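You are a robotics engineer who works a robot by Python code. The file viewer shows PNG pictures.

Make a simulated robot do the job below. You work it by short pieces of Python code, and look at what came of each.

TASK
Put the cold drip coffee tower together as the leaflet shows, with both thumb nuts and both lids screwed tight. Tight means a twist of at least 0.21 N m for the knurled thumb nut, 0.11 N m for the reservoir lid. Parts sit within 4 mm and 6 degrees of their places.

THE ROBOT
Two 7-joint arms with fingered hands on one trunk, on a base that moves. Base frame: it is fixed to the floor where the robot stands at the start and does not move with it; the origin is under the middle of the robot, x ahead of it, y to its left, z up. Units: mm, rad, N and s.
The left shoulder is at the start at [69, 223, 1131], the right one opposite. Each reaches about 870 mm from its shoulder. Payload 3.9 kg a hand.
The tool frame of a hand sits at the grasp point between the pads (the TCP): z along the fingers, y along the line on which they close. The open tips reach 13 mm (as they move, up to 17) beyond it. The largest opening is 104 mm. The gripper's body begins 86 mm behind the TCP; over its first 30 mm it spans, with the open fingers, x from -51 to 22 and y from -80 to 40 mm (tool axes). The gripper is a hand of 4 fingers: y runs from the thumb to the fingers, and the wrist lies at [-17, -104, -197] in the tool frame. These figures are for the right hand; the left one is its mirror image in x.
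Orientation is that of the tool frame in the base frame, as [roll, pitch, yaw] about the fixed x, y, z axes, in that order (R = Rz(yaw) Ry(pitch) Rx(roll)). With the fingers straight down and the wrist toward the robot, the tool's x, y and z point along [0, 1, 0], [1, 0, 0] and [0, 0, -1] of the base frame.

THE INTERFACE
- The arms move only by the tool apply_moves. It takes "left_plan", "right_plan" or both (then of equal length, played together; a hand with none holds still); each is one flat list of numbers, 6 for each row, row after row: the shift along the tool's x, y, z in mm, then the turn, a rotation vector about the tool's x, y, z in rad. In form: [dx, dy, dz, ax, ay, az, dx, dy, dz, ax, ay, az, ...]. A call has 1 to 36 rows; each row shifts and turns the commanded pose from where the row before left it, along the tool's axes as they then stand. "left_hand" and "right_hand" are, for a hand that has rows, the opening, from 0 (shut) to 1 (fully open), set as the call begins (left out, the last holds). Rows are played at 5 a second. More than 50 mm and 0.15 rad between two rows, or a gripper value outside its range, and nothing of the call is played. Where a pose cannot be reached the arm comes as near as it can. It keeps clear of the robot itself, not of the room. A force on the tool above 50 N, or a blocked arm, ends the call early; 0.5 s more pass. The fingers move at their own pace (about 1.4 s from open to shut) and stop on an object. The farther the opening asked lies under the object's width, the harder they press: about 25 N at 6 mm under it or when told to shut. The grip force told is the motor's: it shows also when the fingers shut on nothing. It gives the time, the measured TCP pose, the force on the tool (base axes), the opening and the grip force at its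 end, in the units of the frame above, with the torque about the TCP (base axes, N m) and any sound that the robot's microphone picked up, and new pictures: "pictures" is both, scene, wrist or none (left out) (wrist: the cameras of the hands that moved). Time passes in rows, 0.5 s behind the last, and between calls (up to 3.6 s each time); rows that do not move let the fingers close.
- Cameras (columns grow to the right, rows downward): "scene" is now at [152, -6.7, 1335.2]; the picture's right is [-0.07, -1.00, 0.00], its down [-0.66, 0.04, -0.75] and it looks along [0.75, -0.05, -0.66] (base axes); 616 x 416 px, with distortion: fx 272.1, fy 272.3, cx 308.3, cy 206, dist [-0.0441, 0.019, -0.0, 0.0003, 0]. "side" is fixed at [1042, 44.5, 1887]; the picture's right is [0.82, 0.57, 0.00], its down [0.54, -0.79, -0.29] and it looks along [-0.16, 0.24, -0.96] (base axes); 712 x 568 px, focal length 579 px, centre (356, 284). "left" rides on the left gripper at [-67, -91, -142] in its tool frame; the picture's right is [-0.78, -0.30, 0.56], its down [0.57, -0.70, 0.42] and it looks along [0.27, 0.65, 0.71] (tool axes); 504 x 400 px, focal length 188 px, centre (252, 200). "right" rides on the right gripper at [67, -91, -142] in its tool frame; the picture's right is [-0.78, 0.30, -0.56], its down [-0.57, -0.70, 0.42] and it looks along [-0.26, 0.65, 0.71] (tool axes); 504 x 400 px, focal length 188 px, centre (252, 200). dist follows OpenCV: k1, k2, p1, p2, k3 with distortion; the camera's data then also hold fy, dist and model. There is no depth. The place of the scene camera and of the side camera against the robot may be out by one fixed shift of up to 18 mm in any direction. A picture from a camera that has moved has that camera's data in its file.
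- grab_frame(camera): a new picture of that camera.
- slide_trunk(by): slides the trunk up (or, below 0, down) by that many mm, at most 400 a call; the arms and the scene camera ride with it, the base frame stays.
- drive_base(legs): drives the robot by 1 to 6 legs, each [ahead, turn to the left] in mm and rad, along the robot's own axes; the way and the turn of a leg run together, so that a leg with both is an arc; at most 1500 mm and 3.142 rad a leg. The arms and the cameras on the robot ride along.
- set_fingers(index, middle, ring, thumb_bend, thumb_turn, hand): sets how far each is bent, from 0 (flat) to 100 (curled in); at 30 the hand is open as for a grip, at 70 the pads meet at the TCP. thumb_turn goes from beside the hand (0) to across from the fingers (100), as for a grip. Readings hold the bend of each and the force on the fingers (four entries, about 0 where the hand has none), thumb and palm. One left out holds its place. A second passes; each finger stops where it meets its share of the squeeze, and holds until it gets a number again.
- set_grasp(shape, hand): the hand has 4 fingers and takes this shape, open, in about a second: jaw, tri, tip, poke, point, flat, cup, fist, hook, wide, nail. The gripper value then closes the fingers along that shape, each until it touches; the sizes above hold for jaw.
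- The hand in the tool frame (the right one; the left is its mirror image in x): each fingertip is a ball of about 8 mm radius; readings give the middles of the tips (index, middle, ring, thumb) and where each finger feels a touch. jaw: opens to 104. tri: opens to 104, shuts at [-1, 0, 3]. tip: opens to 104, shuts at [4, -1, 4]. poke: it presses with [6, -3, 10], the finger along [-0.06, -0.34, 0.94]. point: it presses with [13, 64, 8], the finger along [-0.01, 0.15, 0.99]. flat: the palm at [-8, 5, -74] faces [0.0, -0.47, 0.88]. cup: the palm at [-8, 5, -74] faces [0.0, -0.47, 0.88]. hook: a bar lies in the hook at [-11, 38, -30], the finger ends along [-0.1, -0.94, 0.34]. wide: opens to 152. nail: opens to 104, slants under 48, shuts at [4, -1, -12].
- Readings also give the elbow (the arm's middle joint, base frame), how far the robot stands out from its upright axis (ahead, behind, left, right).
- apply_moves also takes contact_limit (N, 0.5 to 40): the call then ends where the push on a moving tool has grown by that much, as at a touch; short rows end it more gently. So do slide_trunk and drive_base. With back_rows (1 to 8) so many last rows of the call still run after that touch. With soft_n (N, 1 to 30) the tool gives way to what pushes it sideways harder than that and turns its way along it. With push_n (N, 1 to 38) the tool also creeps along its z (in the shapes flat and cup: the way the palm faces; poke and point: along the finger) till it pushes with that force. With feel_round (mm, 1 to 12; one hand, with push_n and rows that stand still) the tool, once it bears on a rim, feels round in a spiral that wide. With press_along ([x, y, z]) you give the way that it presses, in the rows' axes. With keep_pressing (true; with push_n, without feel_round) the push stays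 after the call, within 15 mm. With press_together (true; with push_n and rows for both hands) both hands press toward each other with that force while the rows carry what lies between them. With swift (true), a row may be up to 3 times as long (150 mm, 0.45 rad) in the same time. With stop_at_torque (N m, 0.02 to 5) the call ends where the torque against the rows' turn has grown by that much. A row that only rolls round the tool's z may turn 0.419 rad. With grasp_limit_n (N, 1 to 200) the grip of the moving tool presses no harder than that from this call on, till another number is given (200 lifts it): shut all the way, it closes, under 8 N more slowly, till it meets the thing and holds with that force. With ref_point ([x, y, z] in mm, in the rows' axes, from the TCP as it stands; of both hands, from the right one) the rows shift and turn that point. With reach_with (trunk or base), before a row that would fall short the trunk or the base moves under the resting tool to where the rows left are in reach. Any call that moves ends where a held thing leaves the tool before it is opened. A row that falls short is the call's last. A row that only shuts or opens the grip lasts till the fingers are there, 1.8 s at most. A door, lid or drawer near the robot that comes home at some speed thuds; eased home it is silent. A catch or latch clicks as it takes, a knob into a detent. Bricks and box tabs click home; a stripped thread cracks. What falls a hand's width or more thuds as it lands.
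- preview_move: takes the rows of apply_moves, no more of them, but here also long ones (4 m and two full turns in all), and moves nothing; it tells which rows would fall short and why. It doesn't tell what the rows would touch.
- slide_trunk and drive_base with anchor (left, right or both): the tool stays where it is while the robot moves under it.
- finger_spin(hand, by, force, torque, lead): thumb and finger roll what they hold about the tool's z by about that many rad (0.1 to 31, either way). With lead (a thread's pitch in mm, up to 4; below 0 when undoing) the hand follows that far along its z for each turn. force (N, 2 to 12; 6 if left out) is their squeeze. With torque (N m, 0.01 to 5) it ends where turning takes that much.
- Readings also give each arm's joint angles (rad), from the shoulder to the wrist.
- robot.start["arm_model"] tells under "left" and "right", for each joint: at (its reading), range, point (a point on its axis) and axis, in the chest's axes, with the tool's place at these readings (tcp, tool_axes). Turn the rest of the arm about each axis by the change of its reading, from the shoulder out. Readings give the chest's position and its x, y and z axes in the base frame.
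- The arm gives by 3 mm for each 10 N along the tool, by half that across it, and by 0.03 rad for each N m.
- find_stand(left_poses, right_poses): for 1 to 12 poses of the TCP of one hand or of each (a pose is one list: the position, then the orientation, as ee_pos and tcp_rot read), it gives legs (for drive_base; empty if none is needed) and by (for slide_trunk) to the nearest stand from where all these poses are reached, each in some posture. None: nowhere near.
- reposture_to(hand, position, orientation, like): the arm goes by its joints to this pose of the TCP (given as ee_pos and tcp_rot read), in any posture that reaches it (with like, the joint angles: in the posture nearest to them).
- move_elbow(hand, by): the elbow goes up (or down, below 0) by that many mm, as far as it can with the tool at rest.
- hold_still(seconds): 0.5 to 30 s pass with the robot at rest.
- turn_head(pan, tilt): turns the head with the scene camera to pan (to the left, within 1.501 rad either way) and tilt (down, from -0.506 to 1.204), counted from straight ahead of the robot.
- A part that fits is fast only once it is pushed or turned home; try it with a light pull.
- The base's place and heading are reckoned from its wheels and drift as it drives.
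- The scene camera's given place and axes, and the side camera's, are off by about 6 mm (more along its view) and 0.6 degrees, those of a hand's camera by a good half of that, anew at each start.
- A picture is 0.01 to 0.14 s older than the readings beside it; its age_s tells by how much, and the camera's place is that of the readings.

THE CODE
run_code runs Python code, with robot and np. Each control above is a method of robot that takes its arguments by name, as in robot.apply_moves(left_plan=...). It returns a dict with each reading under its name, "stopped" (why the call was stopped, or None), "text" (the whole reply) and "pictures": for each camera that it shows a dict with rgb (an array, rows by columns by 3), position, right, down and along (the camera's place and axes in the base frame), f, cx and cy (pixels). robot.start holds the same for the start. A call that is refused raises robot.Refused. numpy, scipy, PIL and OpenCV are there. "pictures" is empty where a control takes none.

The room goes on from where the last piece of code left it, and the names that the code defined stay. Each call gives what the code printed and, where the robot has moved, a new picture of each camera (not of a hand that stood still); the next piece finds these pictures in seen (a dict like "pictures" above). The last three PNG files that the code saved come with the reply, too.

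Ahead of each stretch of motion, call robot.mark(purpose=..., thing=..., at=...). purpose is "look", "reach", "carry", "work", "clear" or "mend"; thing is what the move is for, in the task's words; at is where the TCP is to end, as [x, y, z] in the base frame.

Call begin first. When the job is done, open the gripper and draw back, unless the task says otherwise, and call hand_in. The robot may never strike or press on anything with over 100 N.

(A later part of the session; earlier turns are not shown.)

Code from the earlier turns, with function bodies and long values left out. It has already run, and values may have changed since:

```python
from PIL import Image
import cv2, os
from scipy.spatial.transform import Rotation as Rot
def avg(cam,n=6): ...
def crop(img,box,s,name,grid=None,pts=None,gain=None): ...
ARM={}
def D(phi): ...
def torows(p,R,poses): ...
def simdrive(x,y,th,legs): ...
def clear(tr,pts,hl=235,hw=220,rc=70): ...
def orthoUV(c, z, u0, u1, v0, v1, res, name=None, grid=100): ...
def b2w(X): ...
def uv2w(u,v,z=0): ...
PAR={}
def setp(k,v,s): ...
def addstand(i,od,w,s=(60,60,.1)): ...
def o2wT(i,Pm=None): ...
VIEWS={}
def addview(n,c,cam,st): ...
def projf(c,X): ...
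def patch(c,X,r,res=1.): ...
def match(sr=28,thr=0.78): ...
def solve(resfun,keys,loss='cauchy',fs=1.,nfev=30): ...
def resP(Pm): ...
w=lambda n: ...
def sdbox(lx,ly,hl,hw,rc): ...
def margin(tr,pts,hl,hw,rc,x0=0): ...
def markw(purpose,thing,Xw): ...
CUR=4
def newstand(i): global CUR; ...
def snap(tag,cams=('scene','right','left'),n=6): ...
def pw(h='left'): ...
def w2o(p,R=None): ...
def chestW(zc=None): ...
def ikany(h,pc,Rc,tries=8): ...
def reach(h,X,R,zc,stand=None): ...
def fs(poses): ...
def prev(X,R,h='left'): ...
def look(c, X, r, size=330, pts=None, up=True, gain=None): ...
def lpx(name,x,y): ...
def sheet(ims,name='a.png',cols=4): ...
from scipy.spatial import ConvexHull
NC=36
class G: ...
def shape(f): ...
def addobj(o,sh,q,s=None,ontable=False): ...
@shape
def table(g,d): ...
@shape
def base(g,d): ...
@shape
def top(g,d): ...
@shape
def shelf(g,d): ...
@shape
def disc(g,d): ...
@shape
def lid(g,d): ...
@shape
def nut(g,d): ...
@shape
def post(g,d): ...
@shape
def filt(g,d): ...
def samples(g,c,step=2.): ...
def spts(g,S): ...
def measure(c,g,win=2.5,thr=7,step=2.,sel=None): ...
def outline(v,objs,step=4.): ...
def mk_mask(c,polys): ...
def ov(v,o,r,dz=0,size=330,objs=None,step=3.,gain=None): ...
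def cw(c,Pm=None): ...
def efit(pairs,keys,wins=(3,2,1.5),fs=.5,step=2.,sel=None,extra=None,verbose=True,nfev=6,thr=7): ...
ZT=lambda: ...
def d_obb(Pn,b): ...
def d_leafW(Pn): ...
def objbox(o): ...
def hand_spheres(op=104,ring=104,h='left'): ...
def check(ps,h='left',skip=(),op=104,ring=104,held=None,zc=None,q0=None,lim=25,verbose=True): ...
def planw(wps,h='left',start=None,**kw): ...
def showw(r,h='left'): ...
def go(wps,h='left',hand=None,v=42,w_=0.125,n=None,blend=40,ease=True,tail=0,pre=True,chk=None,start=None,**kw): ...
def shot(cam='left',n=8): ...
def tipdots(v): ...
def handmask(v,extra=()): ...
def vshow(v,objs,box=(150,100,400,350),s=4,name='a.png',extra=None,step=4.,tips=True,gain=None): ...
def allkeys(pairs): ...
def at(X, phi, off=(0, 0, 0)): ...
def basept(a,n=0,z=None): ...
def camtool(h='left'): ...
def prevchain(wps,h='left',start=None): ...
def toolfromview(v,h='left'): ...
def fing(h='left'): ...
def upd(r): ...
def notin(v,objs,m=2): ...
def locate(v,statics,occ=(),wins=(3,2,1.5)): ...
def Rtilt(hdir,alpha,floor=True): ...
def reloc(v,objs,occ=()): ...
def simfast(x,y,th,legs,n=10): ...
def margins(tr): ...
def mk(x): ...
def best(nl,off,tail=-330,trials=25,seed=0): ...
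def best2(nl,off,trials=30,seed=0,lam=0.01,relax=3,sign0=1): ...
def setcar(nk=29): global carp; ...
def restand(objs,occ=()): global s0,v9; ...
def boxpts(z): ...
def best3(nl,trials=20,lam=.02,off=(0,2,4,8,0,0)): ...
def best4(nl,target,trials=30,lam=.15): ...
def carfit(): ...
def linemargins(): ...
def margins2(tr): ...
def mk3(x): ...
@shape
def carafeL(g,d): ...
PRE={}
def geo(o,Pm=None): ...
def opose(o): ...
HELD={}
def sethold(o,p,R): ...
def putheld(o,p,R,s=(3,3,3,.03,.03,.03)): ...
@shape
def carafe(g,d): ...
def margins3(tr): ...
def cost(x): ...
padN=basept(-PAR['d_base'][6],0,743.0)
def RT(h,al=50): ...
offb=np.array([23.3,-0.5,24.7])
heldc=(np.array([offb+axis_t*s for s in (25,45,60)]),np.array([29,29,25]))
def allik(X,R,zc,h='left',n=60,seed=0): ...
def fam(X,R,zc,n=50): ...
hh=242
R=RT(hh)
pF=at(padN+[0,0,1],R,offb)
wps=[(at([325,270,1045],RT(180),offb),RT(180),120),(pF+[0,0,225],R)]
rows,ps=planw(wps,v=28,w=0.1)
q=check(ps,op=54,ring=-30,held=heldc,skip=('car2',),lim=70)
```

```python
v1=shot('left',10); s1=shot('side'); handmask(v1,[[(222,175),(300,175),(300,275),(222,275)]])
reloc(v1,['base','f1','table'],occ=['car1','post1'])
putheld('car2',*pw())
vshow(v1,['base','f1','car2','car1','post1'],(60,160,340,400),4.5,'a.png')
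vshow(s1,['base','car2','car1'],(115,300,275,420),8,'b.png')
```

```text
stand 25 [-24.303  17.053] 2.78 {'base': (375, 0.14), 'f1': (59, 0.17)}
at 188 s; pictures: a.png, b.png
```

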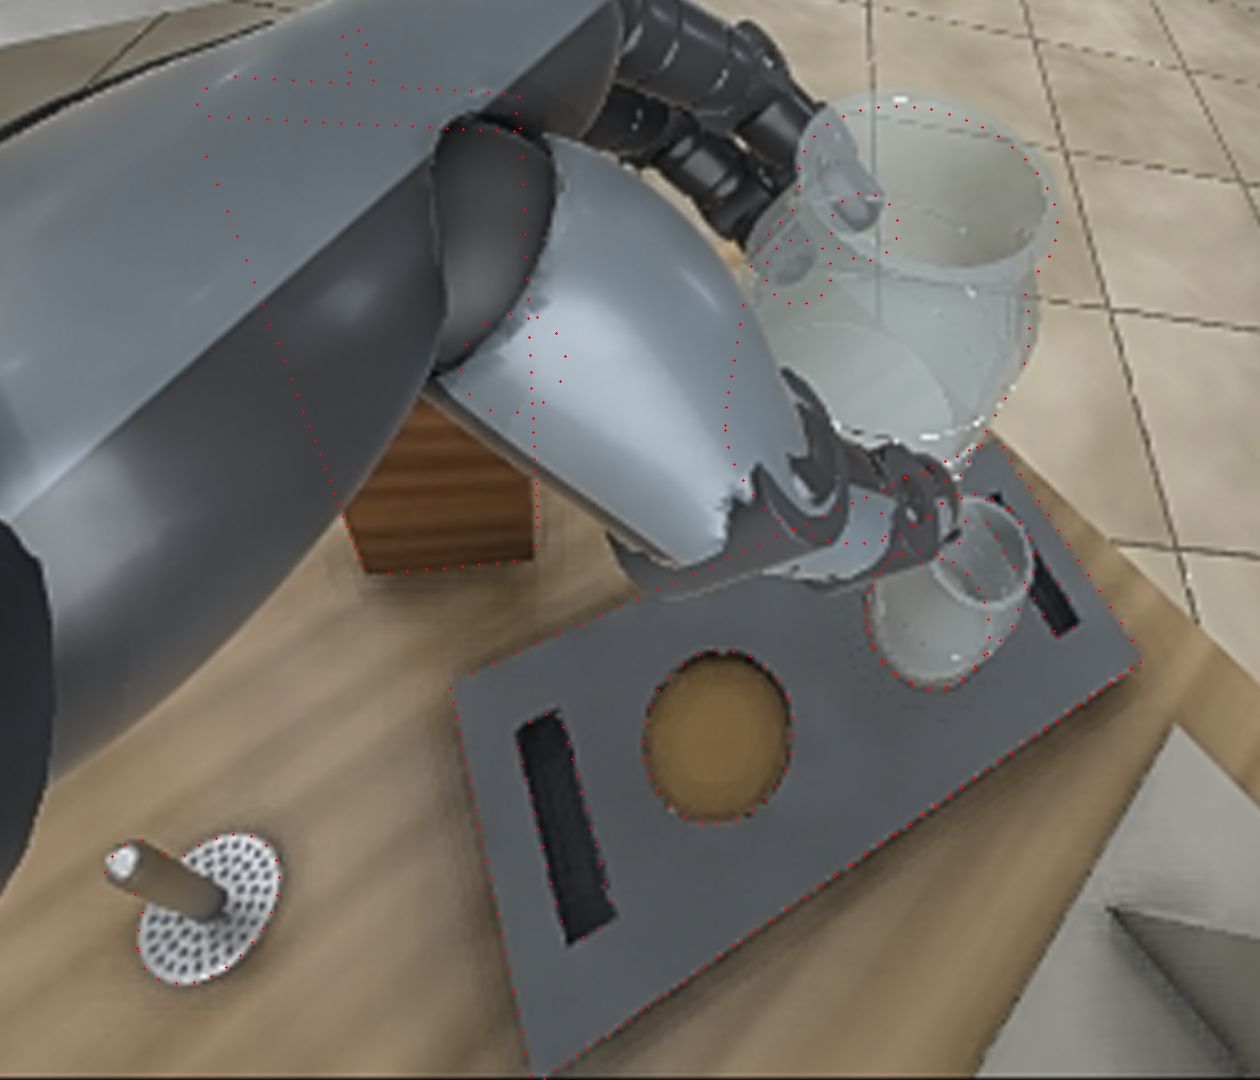

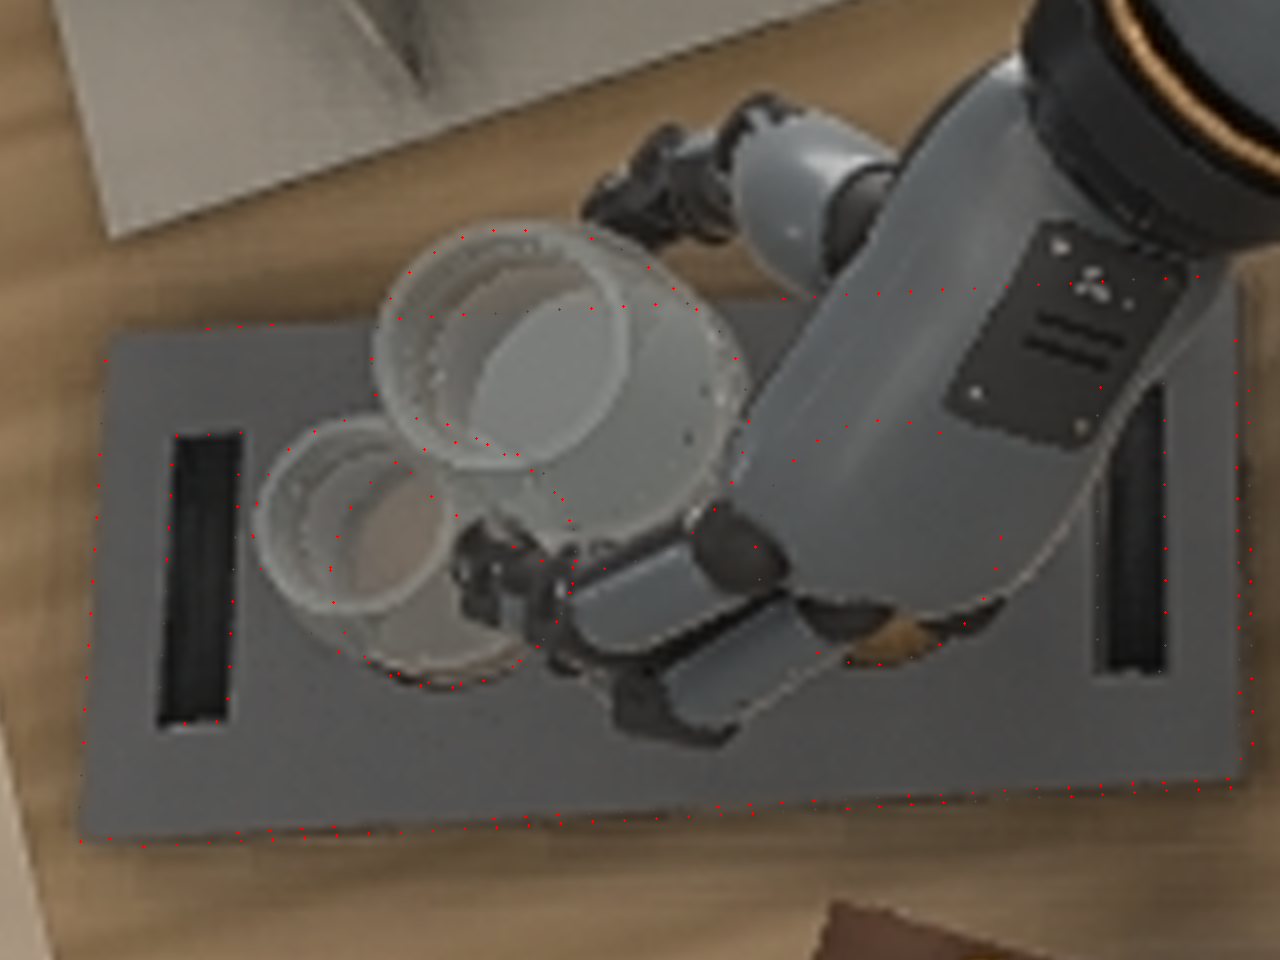

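```python
handmask(v1,[[(222,238),(276,256),(276,290),(222,290)]])
mk_mask(VIEWS[s1],[[(170,363),(190,366),(206,364),(207,352),(242,305),(280,320),(260,400),(170,400)],[(186,310),(230,305),(230,335),(196,333),(187,328)]])
putheld('car2',*pw())
st=efit([(v1,'car2'),(s1,'car2')],['o_car2'],wins=(4,2.5,1.5),fs=.4,thr=4); print(st)
sethold('car2',*pw()); print(HELD['car2'][0],HELD['car2'][1][:,2],opose('car2')[0],opose('car2')[1][:,2])
a=vshow(v1,['car2'],(210,165,310,280),7,None,tips=False,step=2.5); b=vshow(s1,['car2'],(155,320,215,389),700/60,None,step=2.5)
Image.fromarray(np.hstack([a[:800,:700],b[:800,:700]])).save('a.png')
```

```text
o_car2 [212.024 551.524 971.783   0.002  -0.004  -0.008]
{('L65', 'car2'): (53, 0.46), ('S66', 'car2'): (37, 0.23)}
[21.367 -0.796 21.226] [-0.739  0.008 -0.674] [212.024 551.524 971.783] [-0.025 -0.032  0.999]
at 188 s; pictures: a.png
```

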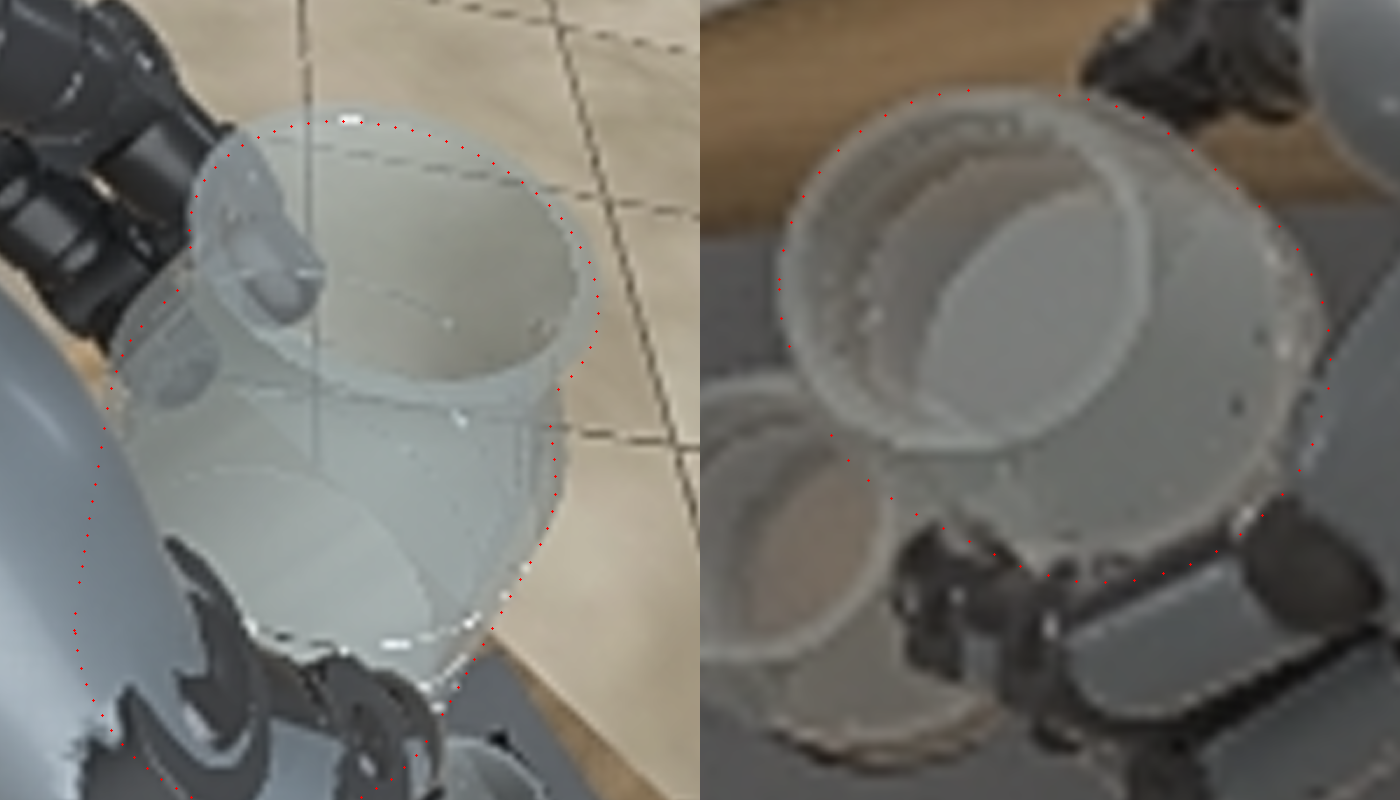

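```python
from scipy.optimize import least_squares
def sil_dist(c,g,uv):
    p=projf(c,g.X); ds=[]
    for ix in g.parts:
        h_=p[ix[ConvexHull(p[ix]).vertices]].astype(np.float32)
        ds.append([-cv2.pointPolygonTest(h_,(float(a),float(b)),True) for a,b in uv])
    return np.min(ds,0)
def loop_dist(c,X,uv):
    p=projf(c,X); a=p; b=np.roll(p,-1,0); out=[]
    for u in uv:
        t=np.clip(((u-a)*(b-a)).sum(1)/((b-a)**2).sum(1),0,1); d=a+(b-a)*t[:,None]-u; i=np.argmin((d*d).sum(1)); n=(b-a)[i]; out.append(np.linalg.norm(d[i])*np.sign(n[0]*d[i][1]-n[1]*d[i][0]))
    return np.array(out)
uvL=np.array([(360,104),(280,110),(450,124),(530,170),(585,238),(600,300),(588,355),(188,225),(205,160)])/7+[210,165]
uvLb=np.array([(565,450),(560,510),(525,580),(490,635),(460,678),(112,345),(140,290)])/7+[210,165]
uvS=np.array([(280,87),(78,270),(250,453),(452,270),(135,140),(130,405),(400,385),(400,135)])/(700/60)+[155,320]
uvSb=np.array([(620,310),(590,240),(520,165),(610,400),(560,490),(450,560),(200,505)])/(700/60)+[155,320]
p_,R_=pw(); T=np.array([[-9.1,27.8,2.9],[10.1,27.1,5.7],[-0.4,-29.1,2.9]])@R_.T+p_
q0=PAR['o_car2'].copy(); dC=PAR['d_carafe']
def rs(x):
    Pm=dict(PAR); Pm['o_car2']=np.r_[x[:3],0,x[3:5]]; g=geo('car2',Pm); rim=g.X[-NC:]
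    ax=Rot.from_rotvec([x[3],x[4],0]).as_matrix()@PRE['car2'][:,2]; d=T-x[:3]; d=d-np.outer(d@ax,ax)
    return np.r_[loop_dist(w(v1),rim,uvL),sil_dist(w(v1),g,uvLb),loop_dist(w(s1),rim,uvS),sil_dist(w(s1),g,uvSb),(np.linalg.norm(d,axis=1)-28.4)*0.5]
sol=least_squares(rs,np.r_[q0[:3],0,0],x_scale=[1,1,1,.02,.02],diff_step=None,method='trf',loss='soft_l1',jac=lambda x: np.column_stack([(rs(x+e)-rs(x-e))/(2*e.sum()) for e in np.diag([.2,.2,.2,.004,.004])]))
print(sol.x,sol.fun.round(1)); PAR['o_car2']=np.r_[sol.x[:3],0,sol.x[3:]]
sethold('car2',*pw()); print(HELD['car2'][0],HELD['car2'][1][:,2],opose('car2')[1][:,2])
a=vshow(v1,['car2'],(210,165,310,280),7,None,tips=False,step=2.5); b=vshow(s1,['car2'],(155,320,215,389),700/60,None,step=2.5)
Image.fromarray(np.hstack([a[:800,:700],b[:800,:700]])).save('a.png')
```

```text
[212.344 551.502 974.846   0.006  -0.013] [ 0.1 -0.3  0.2  0.4  0.8  0.6 -0.9  0.   0.   0.5  0.5  0.6  0.  -0.7  1.2  2.4  0.3  0.  -0.   0.3 -0.3  0.   0.3  0.5 -0.   0.   0.4 -0.8 -1.  -0.8  0.3
  0.6 -0.  -0.1]
[18.939 -1.086 19.353] [-0.731  0.008 -0.683] [-0.03  -0.042  0.999]
at 188 s; pictures: a.png
```

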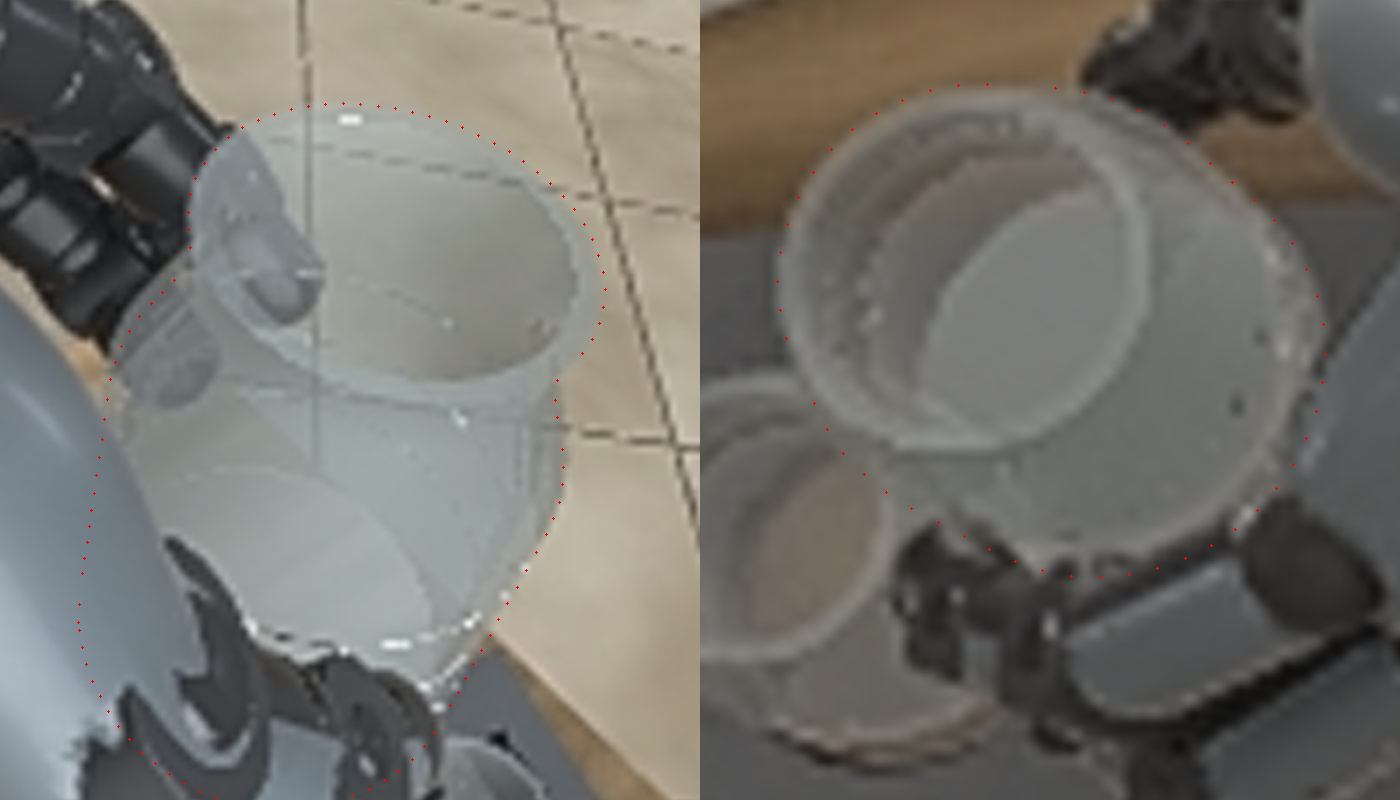

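```python
markw('carry','glass carafe',[215,542,771])
r=upd(robot.slide_trunk(by=-195)); showw(r); fing()
v2=shot('left',10); handmask(v2,[[(222,175),(300,175),(300,275),(222,275)]])
locate(v2,['base','f1'],occ=['car1','post1'])
pt,Rt=toolfromview(v2); print(pt,pw()[0],Rot.from_matrix(Rt@pw()[1].T).as_rotvec())
putheld('car2',pt,Rt); print(opose('car2')[0],padN)
vshow(v2,['base','f1','car2','car1'],(100,160,380,400),4.5,'a.png',tips=False)
```

```text
t 191.3 l p [208.9 550.8 809.4] phi 152.0 tilt [20.5 38.7] F [ 0.3  0.7 -0.5] T [-0.01 -0.01 -0.03] w 49.8 gf 7.8 elb [-102.  280.  981.] q [-0.55  0.19 -0.04  1.88 -0.82 -1.59  2.96] zc 1234.2
  tips [[-9.7, 31.9, 3.6], [10.8, 32.5, 3.7], [29.8, -4.3, -64.4], [0.2, -34.8, 2.7]] touch [[-9.7, 27.2, 4.2], [8.5, 26.4, 5.8], None, [0.2, -28.5, 2.4]] ff [5.1, 2.7, 0.0, 0.0, 7.9, 0.0] bend [51.0, 52.0, 100.0, 50.0, 100.0]
  view L67 [-2.184  0.867  4.726 -0.002 -0.006 -0.   ] {'base': (415, 0.16)}
[208.997 551.284 813.121] [208.91  550.784 809.4  ] [-0.002 -0.005  0.001]
[211.289 553.024 786.174] [217.001 544.8   743.   ]
at 191 s; pictures: scene, right, left, side, a.png
```

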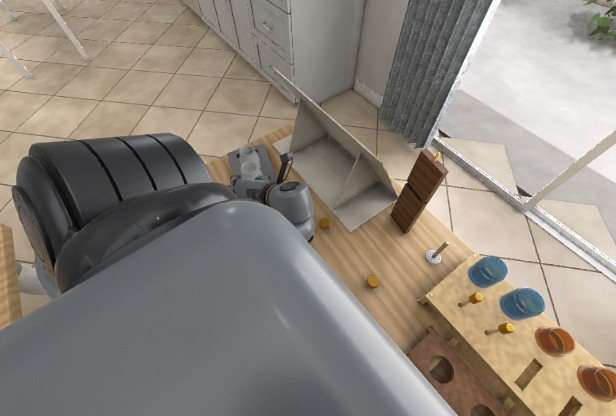

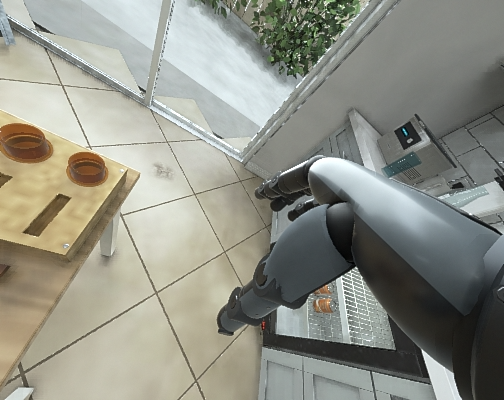

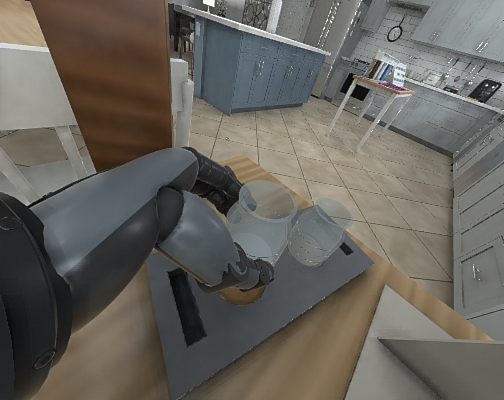

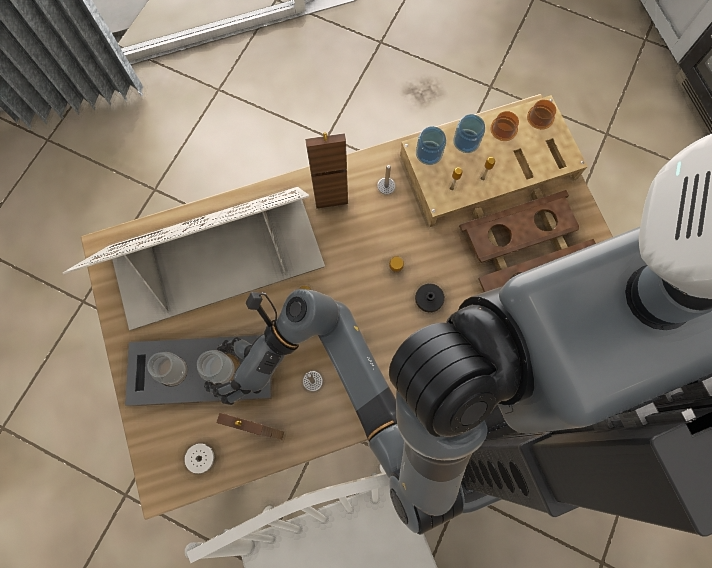

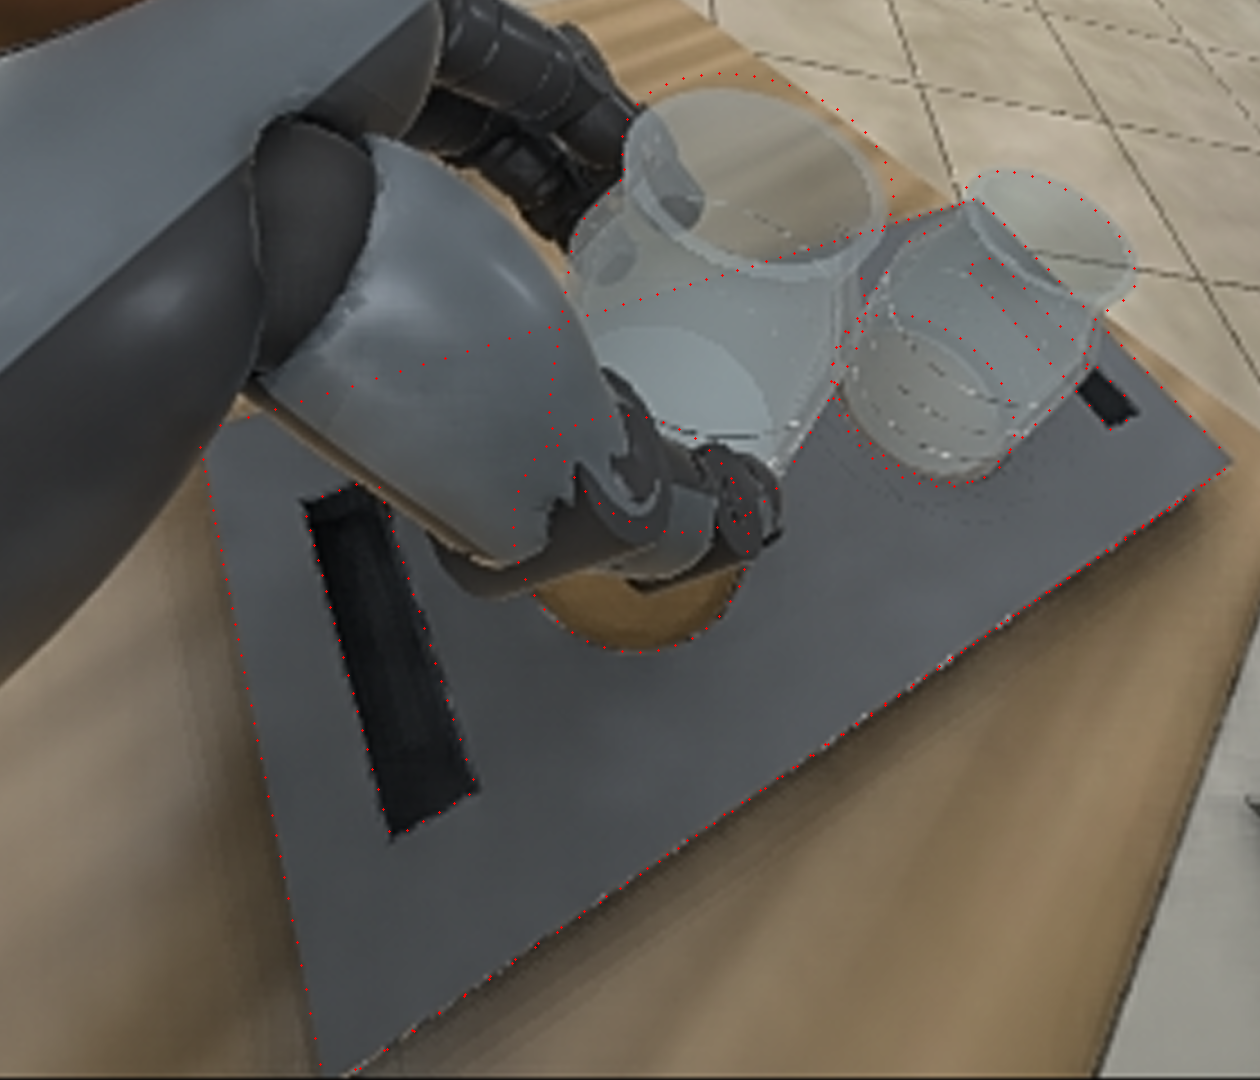

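```python
print(PAR['v_'+v1])
PRE['car2']=np.eye(3)
# carafe pose as fitted in view v1, relative to the tool as that view places it
tH,RH=HELD['car2']; p1,R1=VIEWS[v1]['ST']['left_ee_pos'],None
Rw,tw=o2wT(CUR); p1=Rw@np.array(VIEWS[v1]['ST']['left_ee_pos'])+tw; R1=Rw@Rot.from_euler('xyz',VIEWS[v1]['ST']['left_tcp_rot']).as_matrix()
po,Ro=p1+R1@tH,R1@RH
pv,Rv=toolfromview(v1); print(pv-p1)
HELD['car2']=(Rv.T@(po-pv),Rv.T@Ro); print(HELD['car2'][0],HELD['car2'][1][:,2])
putheld('car2',pt,Rt); print(opose('car2')[0],opose('car2')[1][:,2],padN)
s2=shot('side')
a=vshow(v2,['car2'],(210,165,310,280),7,None,tips=False,step=2.5); b=vshow(s2,['car2','base'],(185,335,245,404),700/60,None,step=2.5)
Image.fromarray(np.hstack([a[:800,:700],b[:800,:700]])).save('a.png')
```

```text
[-0.007 -0.001  1.114  0.002 -0.    -0.   ]
[-0.177  0.709  3.411]
[21.932 -1.677 21.091] [-0.732  0.011 -0.681]
[211.545 552.211 782.767] [-0.037 -0.037  0.999] [217.001 544.8   743.   ]
at 191 s; pictures: a.png
```

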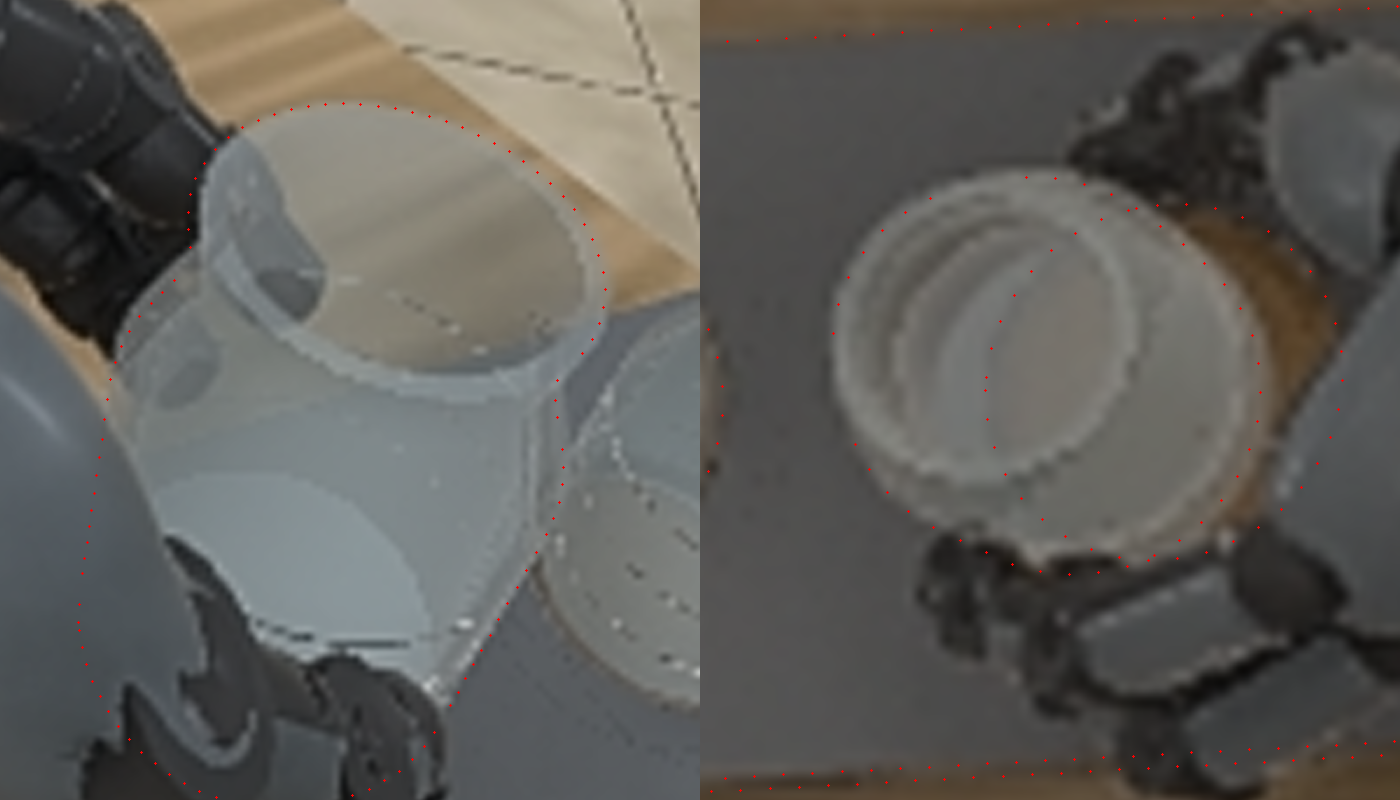

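```python
p_,R_=pw(); ax=np.array([-0.024,-0.038,0.999]); dR=Rot.from_rotvec(np.cross(ax,[0,0,1])).as_matrix()
b0=np.array([211.8,552.2,782.8]); vb=b0-pt   # TCP -> bottom
Rn=dR@R_
def tcp_for(b): return np.array(b)-dR@vb+(p_-pt)
wps=[(tcp_for([217,544.8,760]),Rn,6),(tcp_for([217,544.8,740]),Rn)]
markw('carry','glass carafe',wps[-1][0])
r=go(wps,v=4.5,ease=False,contact_limit=3); fing(); print(r['stopped'],'bottom z by readings',(pw()[0]+dR@vb-(p_-pt)).round(1))
```

```text
t 193.8 l p [216.8 543.9 773.5] phi 152.1 tilt [19.8 37.4] F [-0.4  1.   0.7] T [ 0.02 -0.01 -0.02] w 49.9 gf 9.1 elb [-91. 276. 973.] q [-0.51  0.17 -0.04  1.77 -0.8  -1.56  2.98] zc 1234.2
   > stopped in row 10 (left hand): the force on the tool changed by as much as was asked; the commanded pose now lies on the row's line, as far along as the tool got
  tips [[-10.6, 32.9, 4.1], [10.8, 32.5, 3.7], [29.8, -4.3, -64.4], [0.2, -34.8, 2.7]] touch [[-9.6, 27.0, 3.3], [8.6, 25.4, 6.0], None, [-1.3, -28.5, 2.5]] ff [4.9, 2.8, 0.1, 0.1, 7.8, 0.0] bend [51.0, 52.0, 100.0, 50.0, 100.0]
stopped in row 10 (left hand): the force on the tool changed by as much as was asked; the commanded pose now lies on the row's line, as far along as the tool got bottom z by readings [218.9 544.2 746.8]
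at 194 s; pictures: scene, left, side
```

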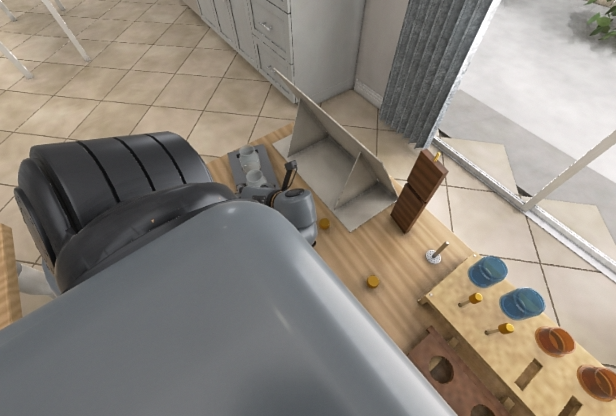

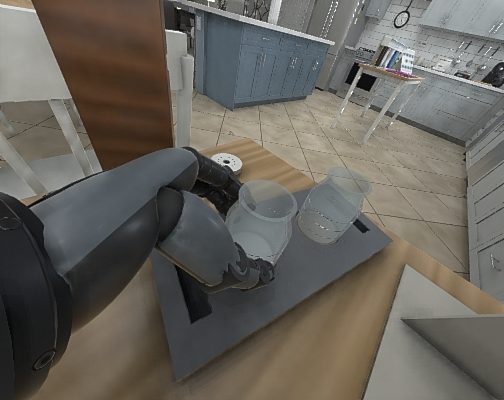

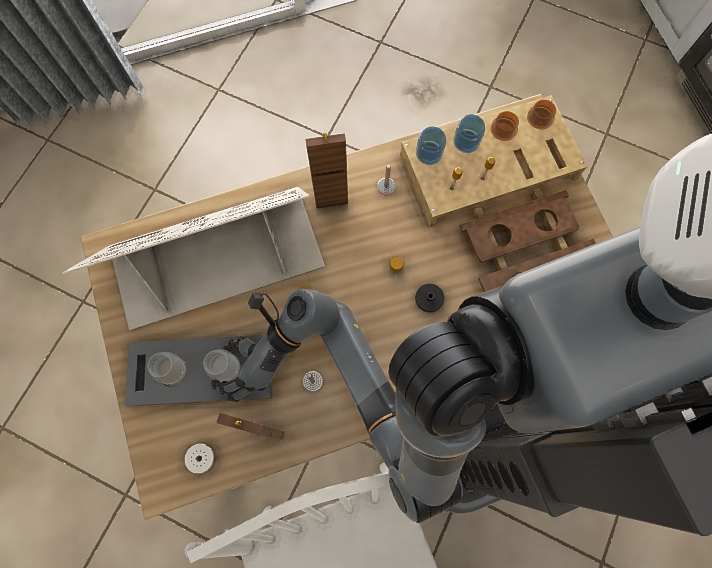

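```python
v3=shot('left',10); s3=shot('side'); handmask(v3,[[(222,175),(300,175),(300,295),(222,295)]])
locate(v3,['base'],occ=['car1','post1'])
pt,Rt=toolfromview(v3); print(pt,pw()[0],Rot.from_matrix(Rt@pw()[1].T).as_rotvec())
putheld('car2',pt,Rt); print(opose('car2')[0],opose('car2')[1][:,2])
PRE.pop('car2'); setp('o_car2',np.r_[padN[:2],PAR['o_car1'][2]],[2,2,2])
a=vshow(v3,['car2','car1','base'],(210,155,385,305),5,None,tips=False,step=3); b=vshow(s3,['car2','car1','base'],(140,335,250,425),750/90,None,step=3)
Image.fromarray(np.hstack([a[:750],b[:750]])).save('a.png')
```

```text
view L69 [-1.771  2.593  3.717 -0.005 -0.007  0.001] {'base': (370, 0.16)}
[215.573 545.01  777.639] [216.778 543.921 773.5  ] [-0.005 -0.008  0.   ]
[217.651 544.781 747.236] [-0.022  0.001  1.   ]
at 194 s; pictures: a.png
```

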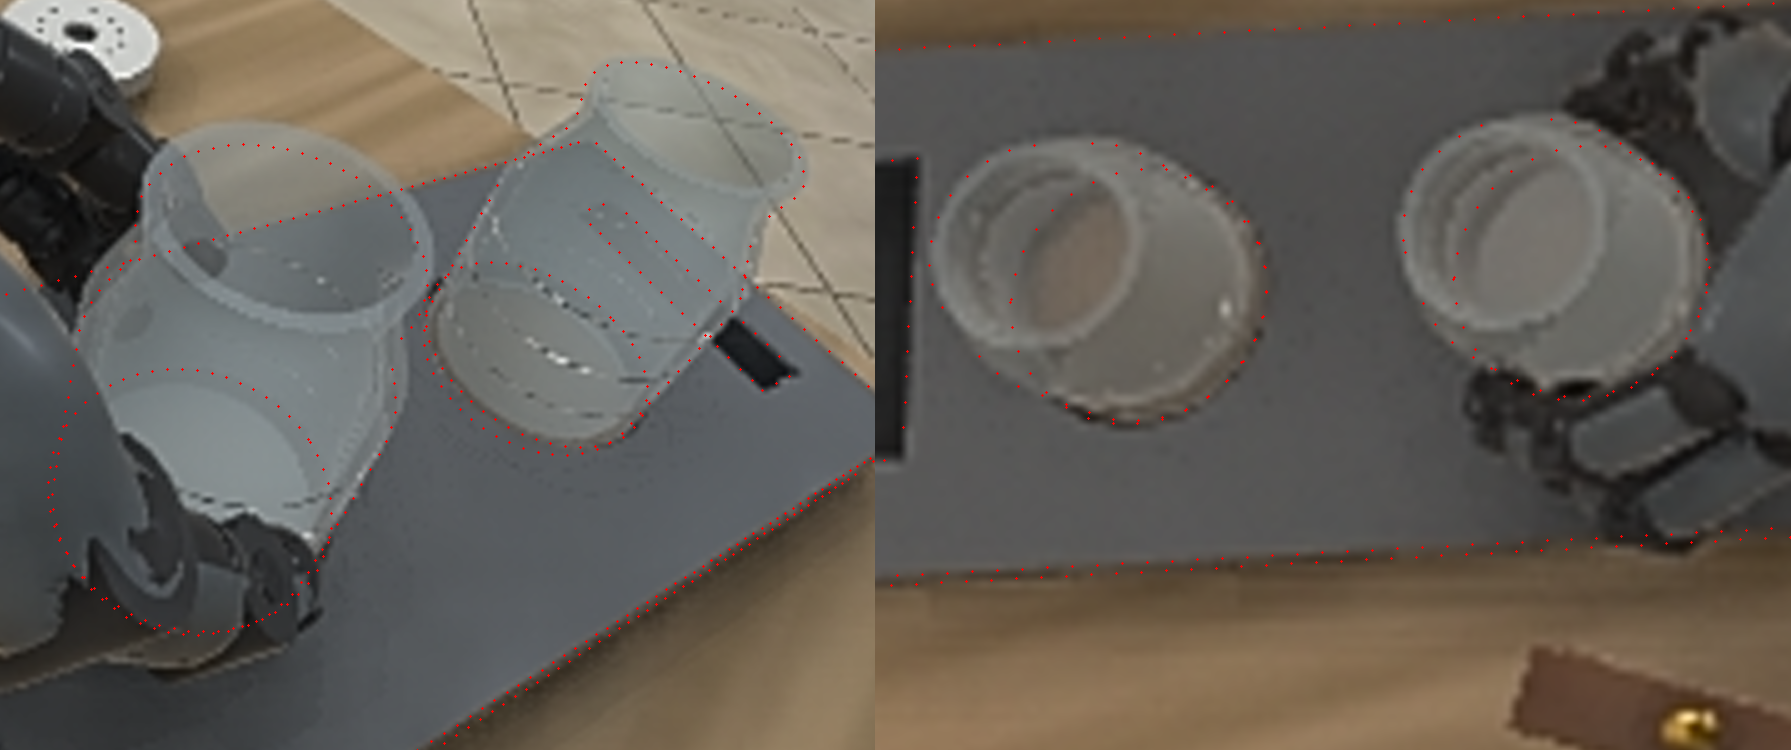

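```python
im=avg('side',12)['rgb']
a=crop(np.clip((np.asarray(im,float)-30)*2,0,255),(140,340,255,400),14,None)
b=crop(np.clip((VIEWS[v3]['rgb']-10)*1.8,0,255),(205,235,320,305),14,None)
Image.fromarray(np.vstack([a,b])).save('a.png')
print(upd(robot.preview_move(left_plan=[0,0,0,0,0,0]))['text'][:300])
```

```text
every row is in reach
left fingertips at the last pose, as now bent (base frame): [[818.0, -21.0, 779.0], [830.0, -13.0, 763.0], [866.0, 50.0, 795.0], [791.0, 42.0, 772.0]]
at 194 s; pictures: scene, side, a.png
```

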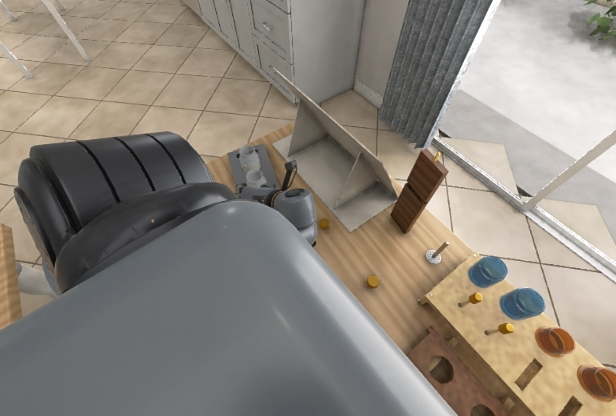

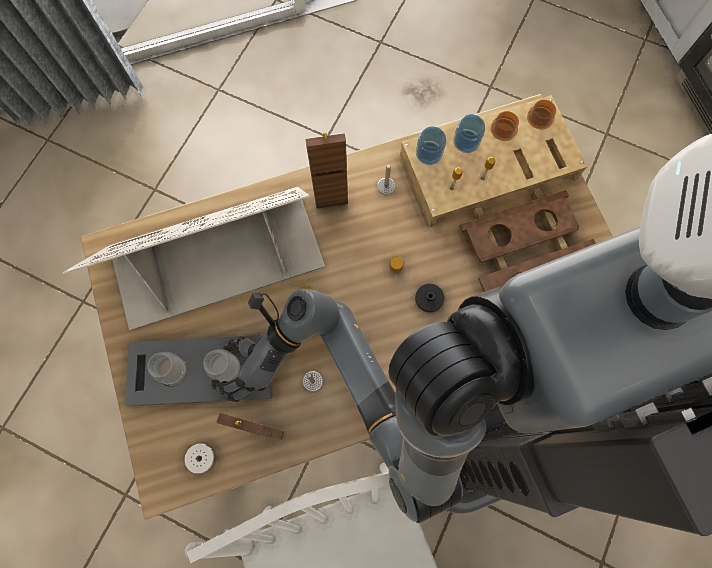

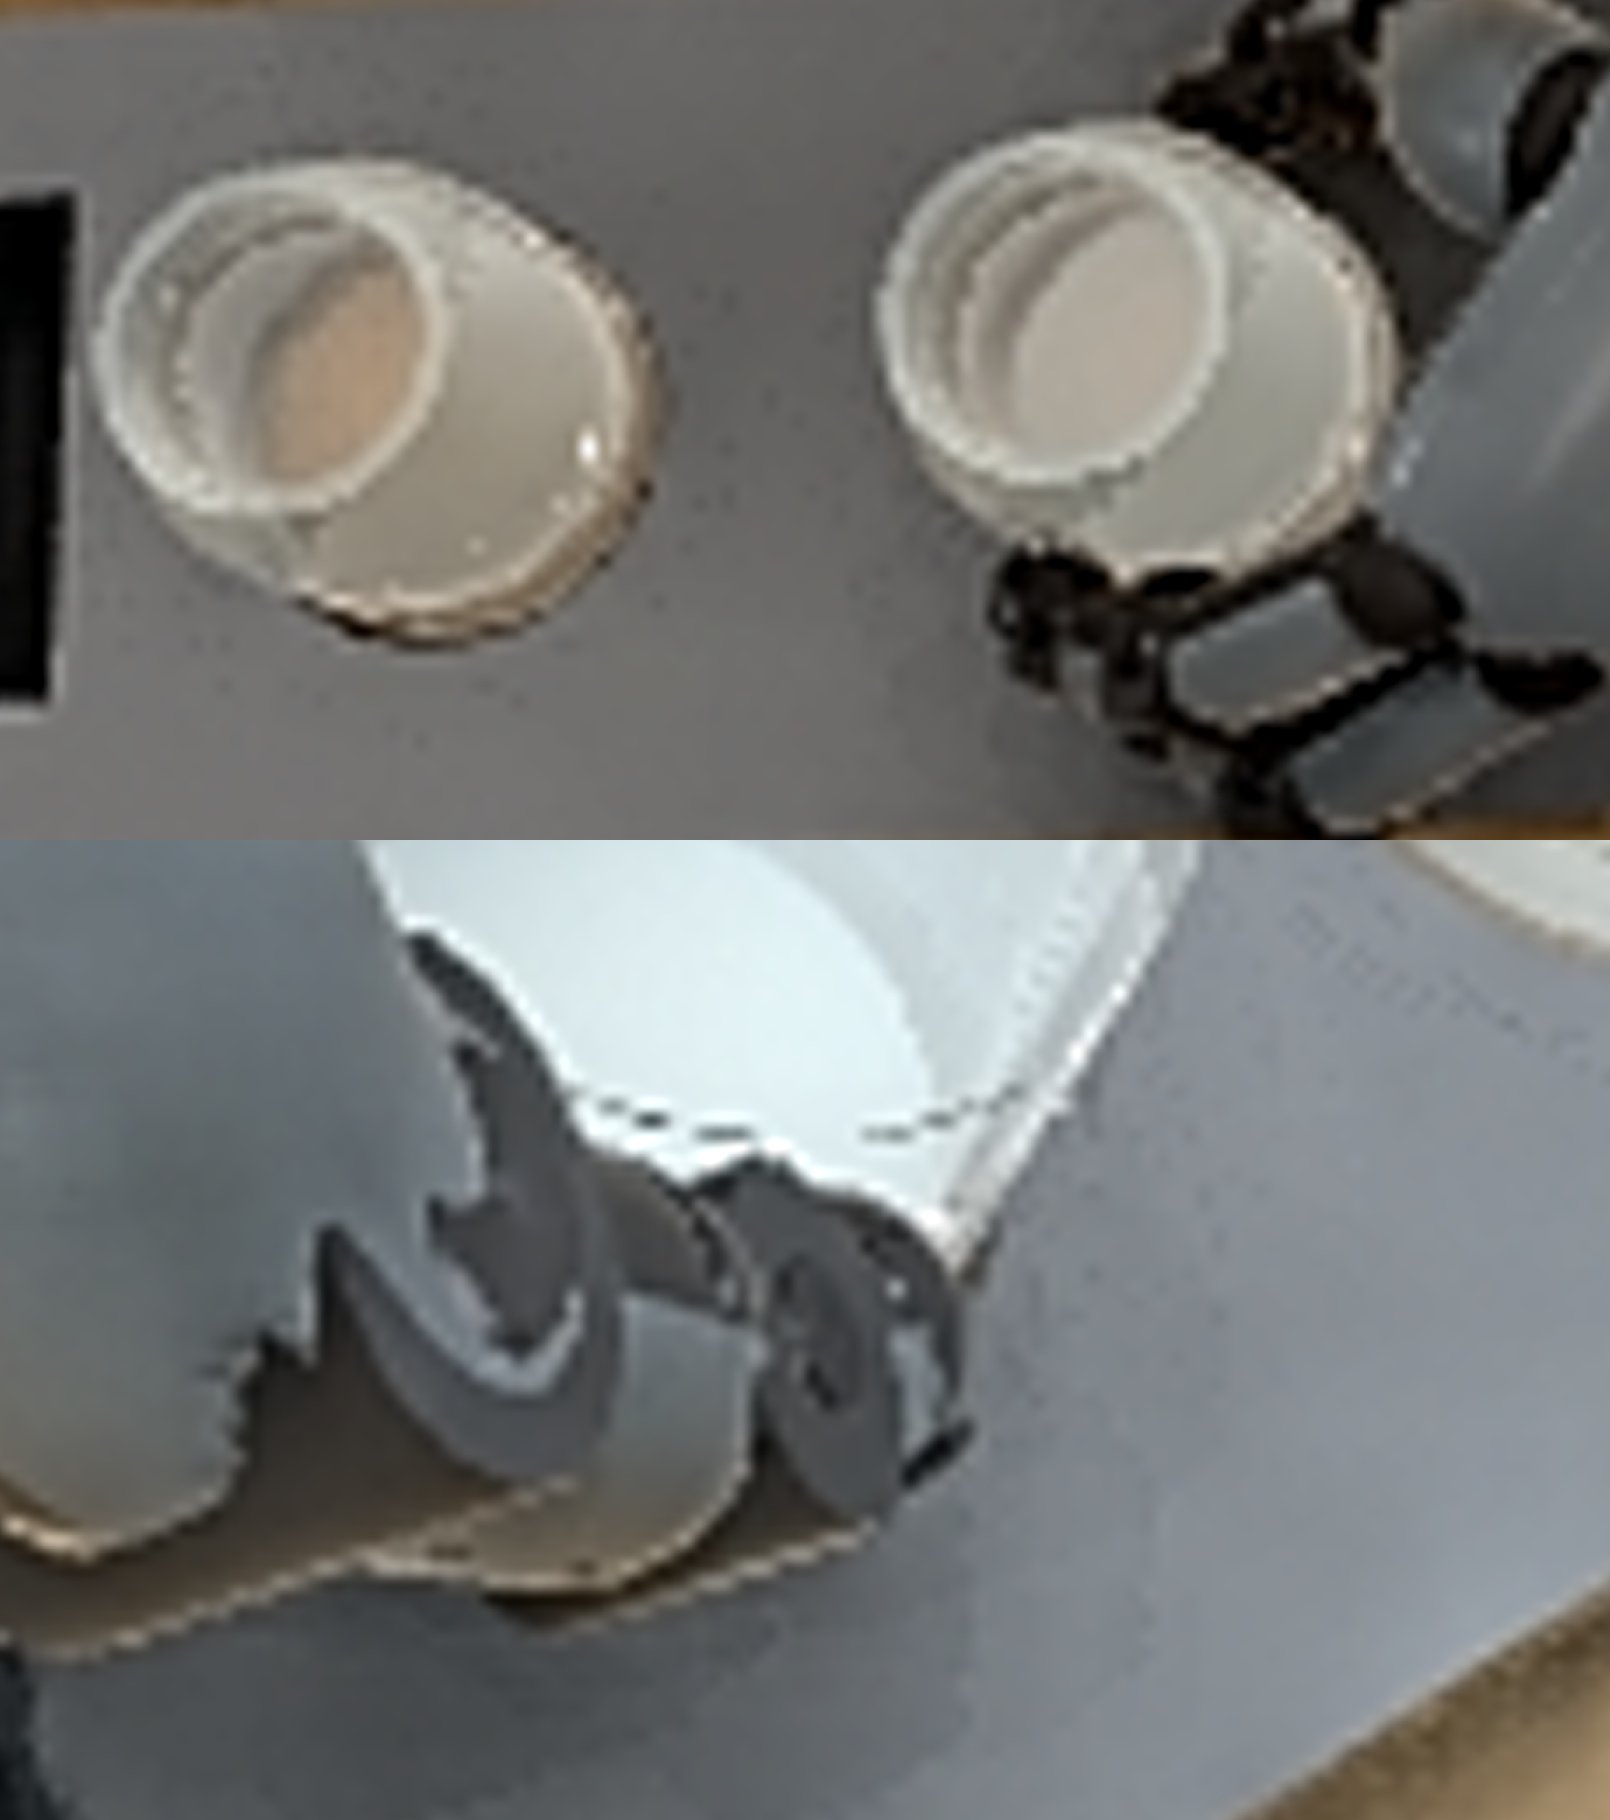

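```python
p0,R0=pw(); markw('work','glass carafe',p0-[0,0,4])
dn=(R0.T@np.array([0,0,-1.])).round(4).tolist()
r=upd(robot.apply_moves(left_plan=[0.]*6*3,push_n=3,feel_round=3,press_along=dn)); showw(r); fing(); print(pw()[0]-p0)
```

```text
t 211.7 l p [214.3 544.6 771.6] phi 152.0 tilt [19.9 37.2] F [ 2.3 -2.8  0.5] T [-0.03 -0.05 -0.03] w 49.6 gf 8.0 elb [-92. 270. 973.] q [-0.51  0.14 -0.02  1.76 -0.82 -1.53  2.97] zc 1234.5
   > the left tool went since the first touch: [0.3, -3.0, 0.4]
  tips [[-9.5, 31.7, 3.4], [10.7, 30.7, 3.8], [29.8, -4.3, -64.4], [0.8, -35.8, 2.9]] touch [[-8.8, 26.4, 2.7], [9.8, 25.7, 5.3], None, [0.6, -30.2, 3.2]] ff [3.5, 2.2, 0.0, 0.0, 8.0, 0.0] bend [52.0, 53.0, 100.0, 51.0, 100.0]
[-2.451  0.702 -1.9  ]
at 212 s; pictures: scene, side
```

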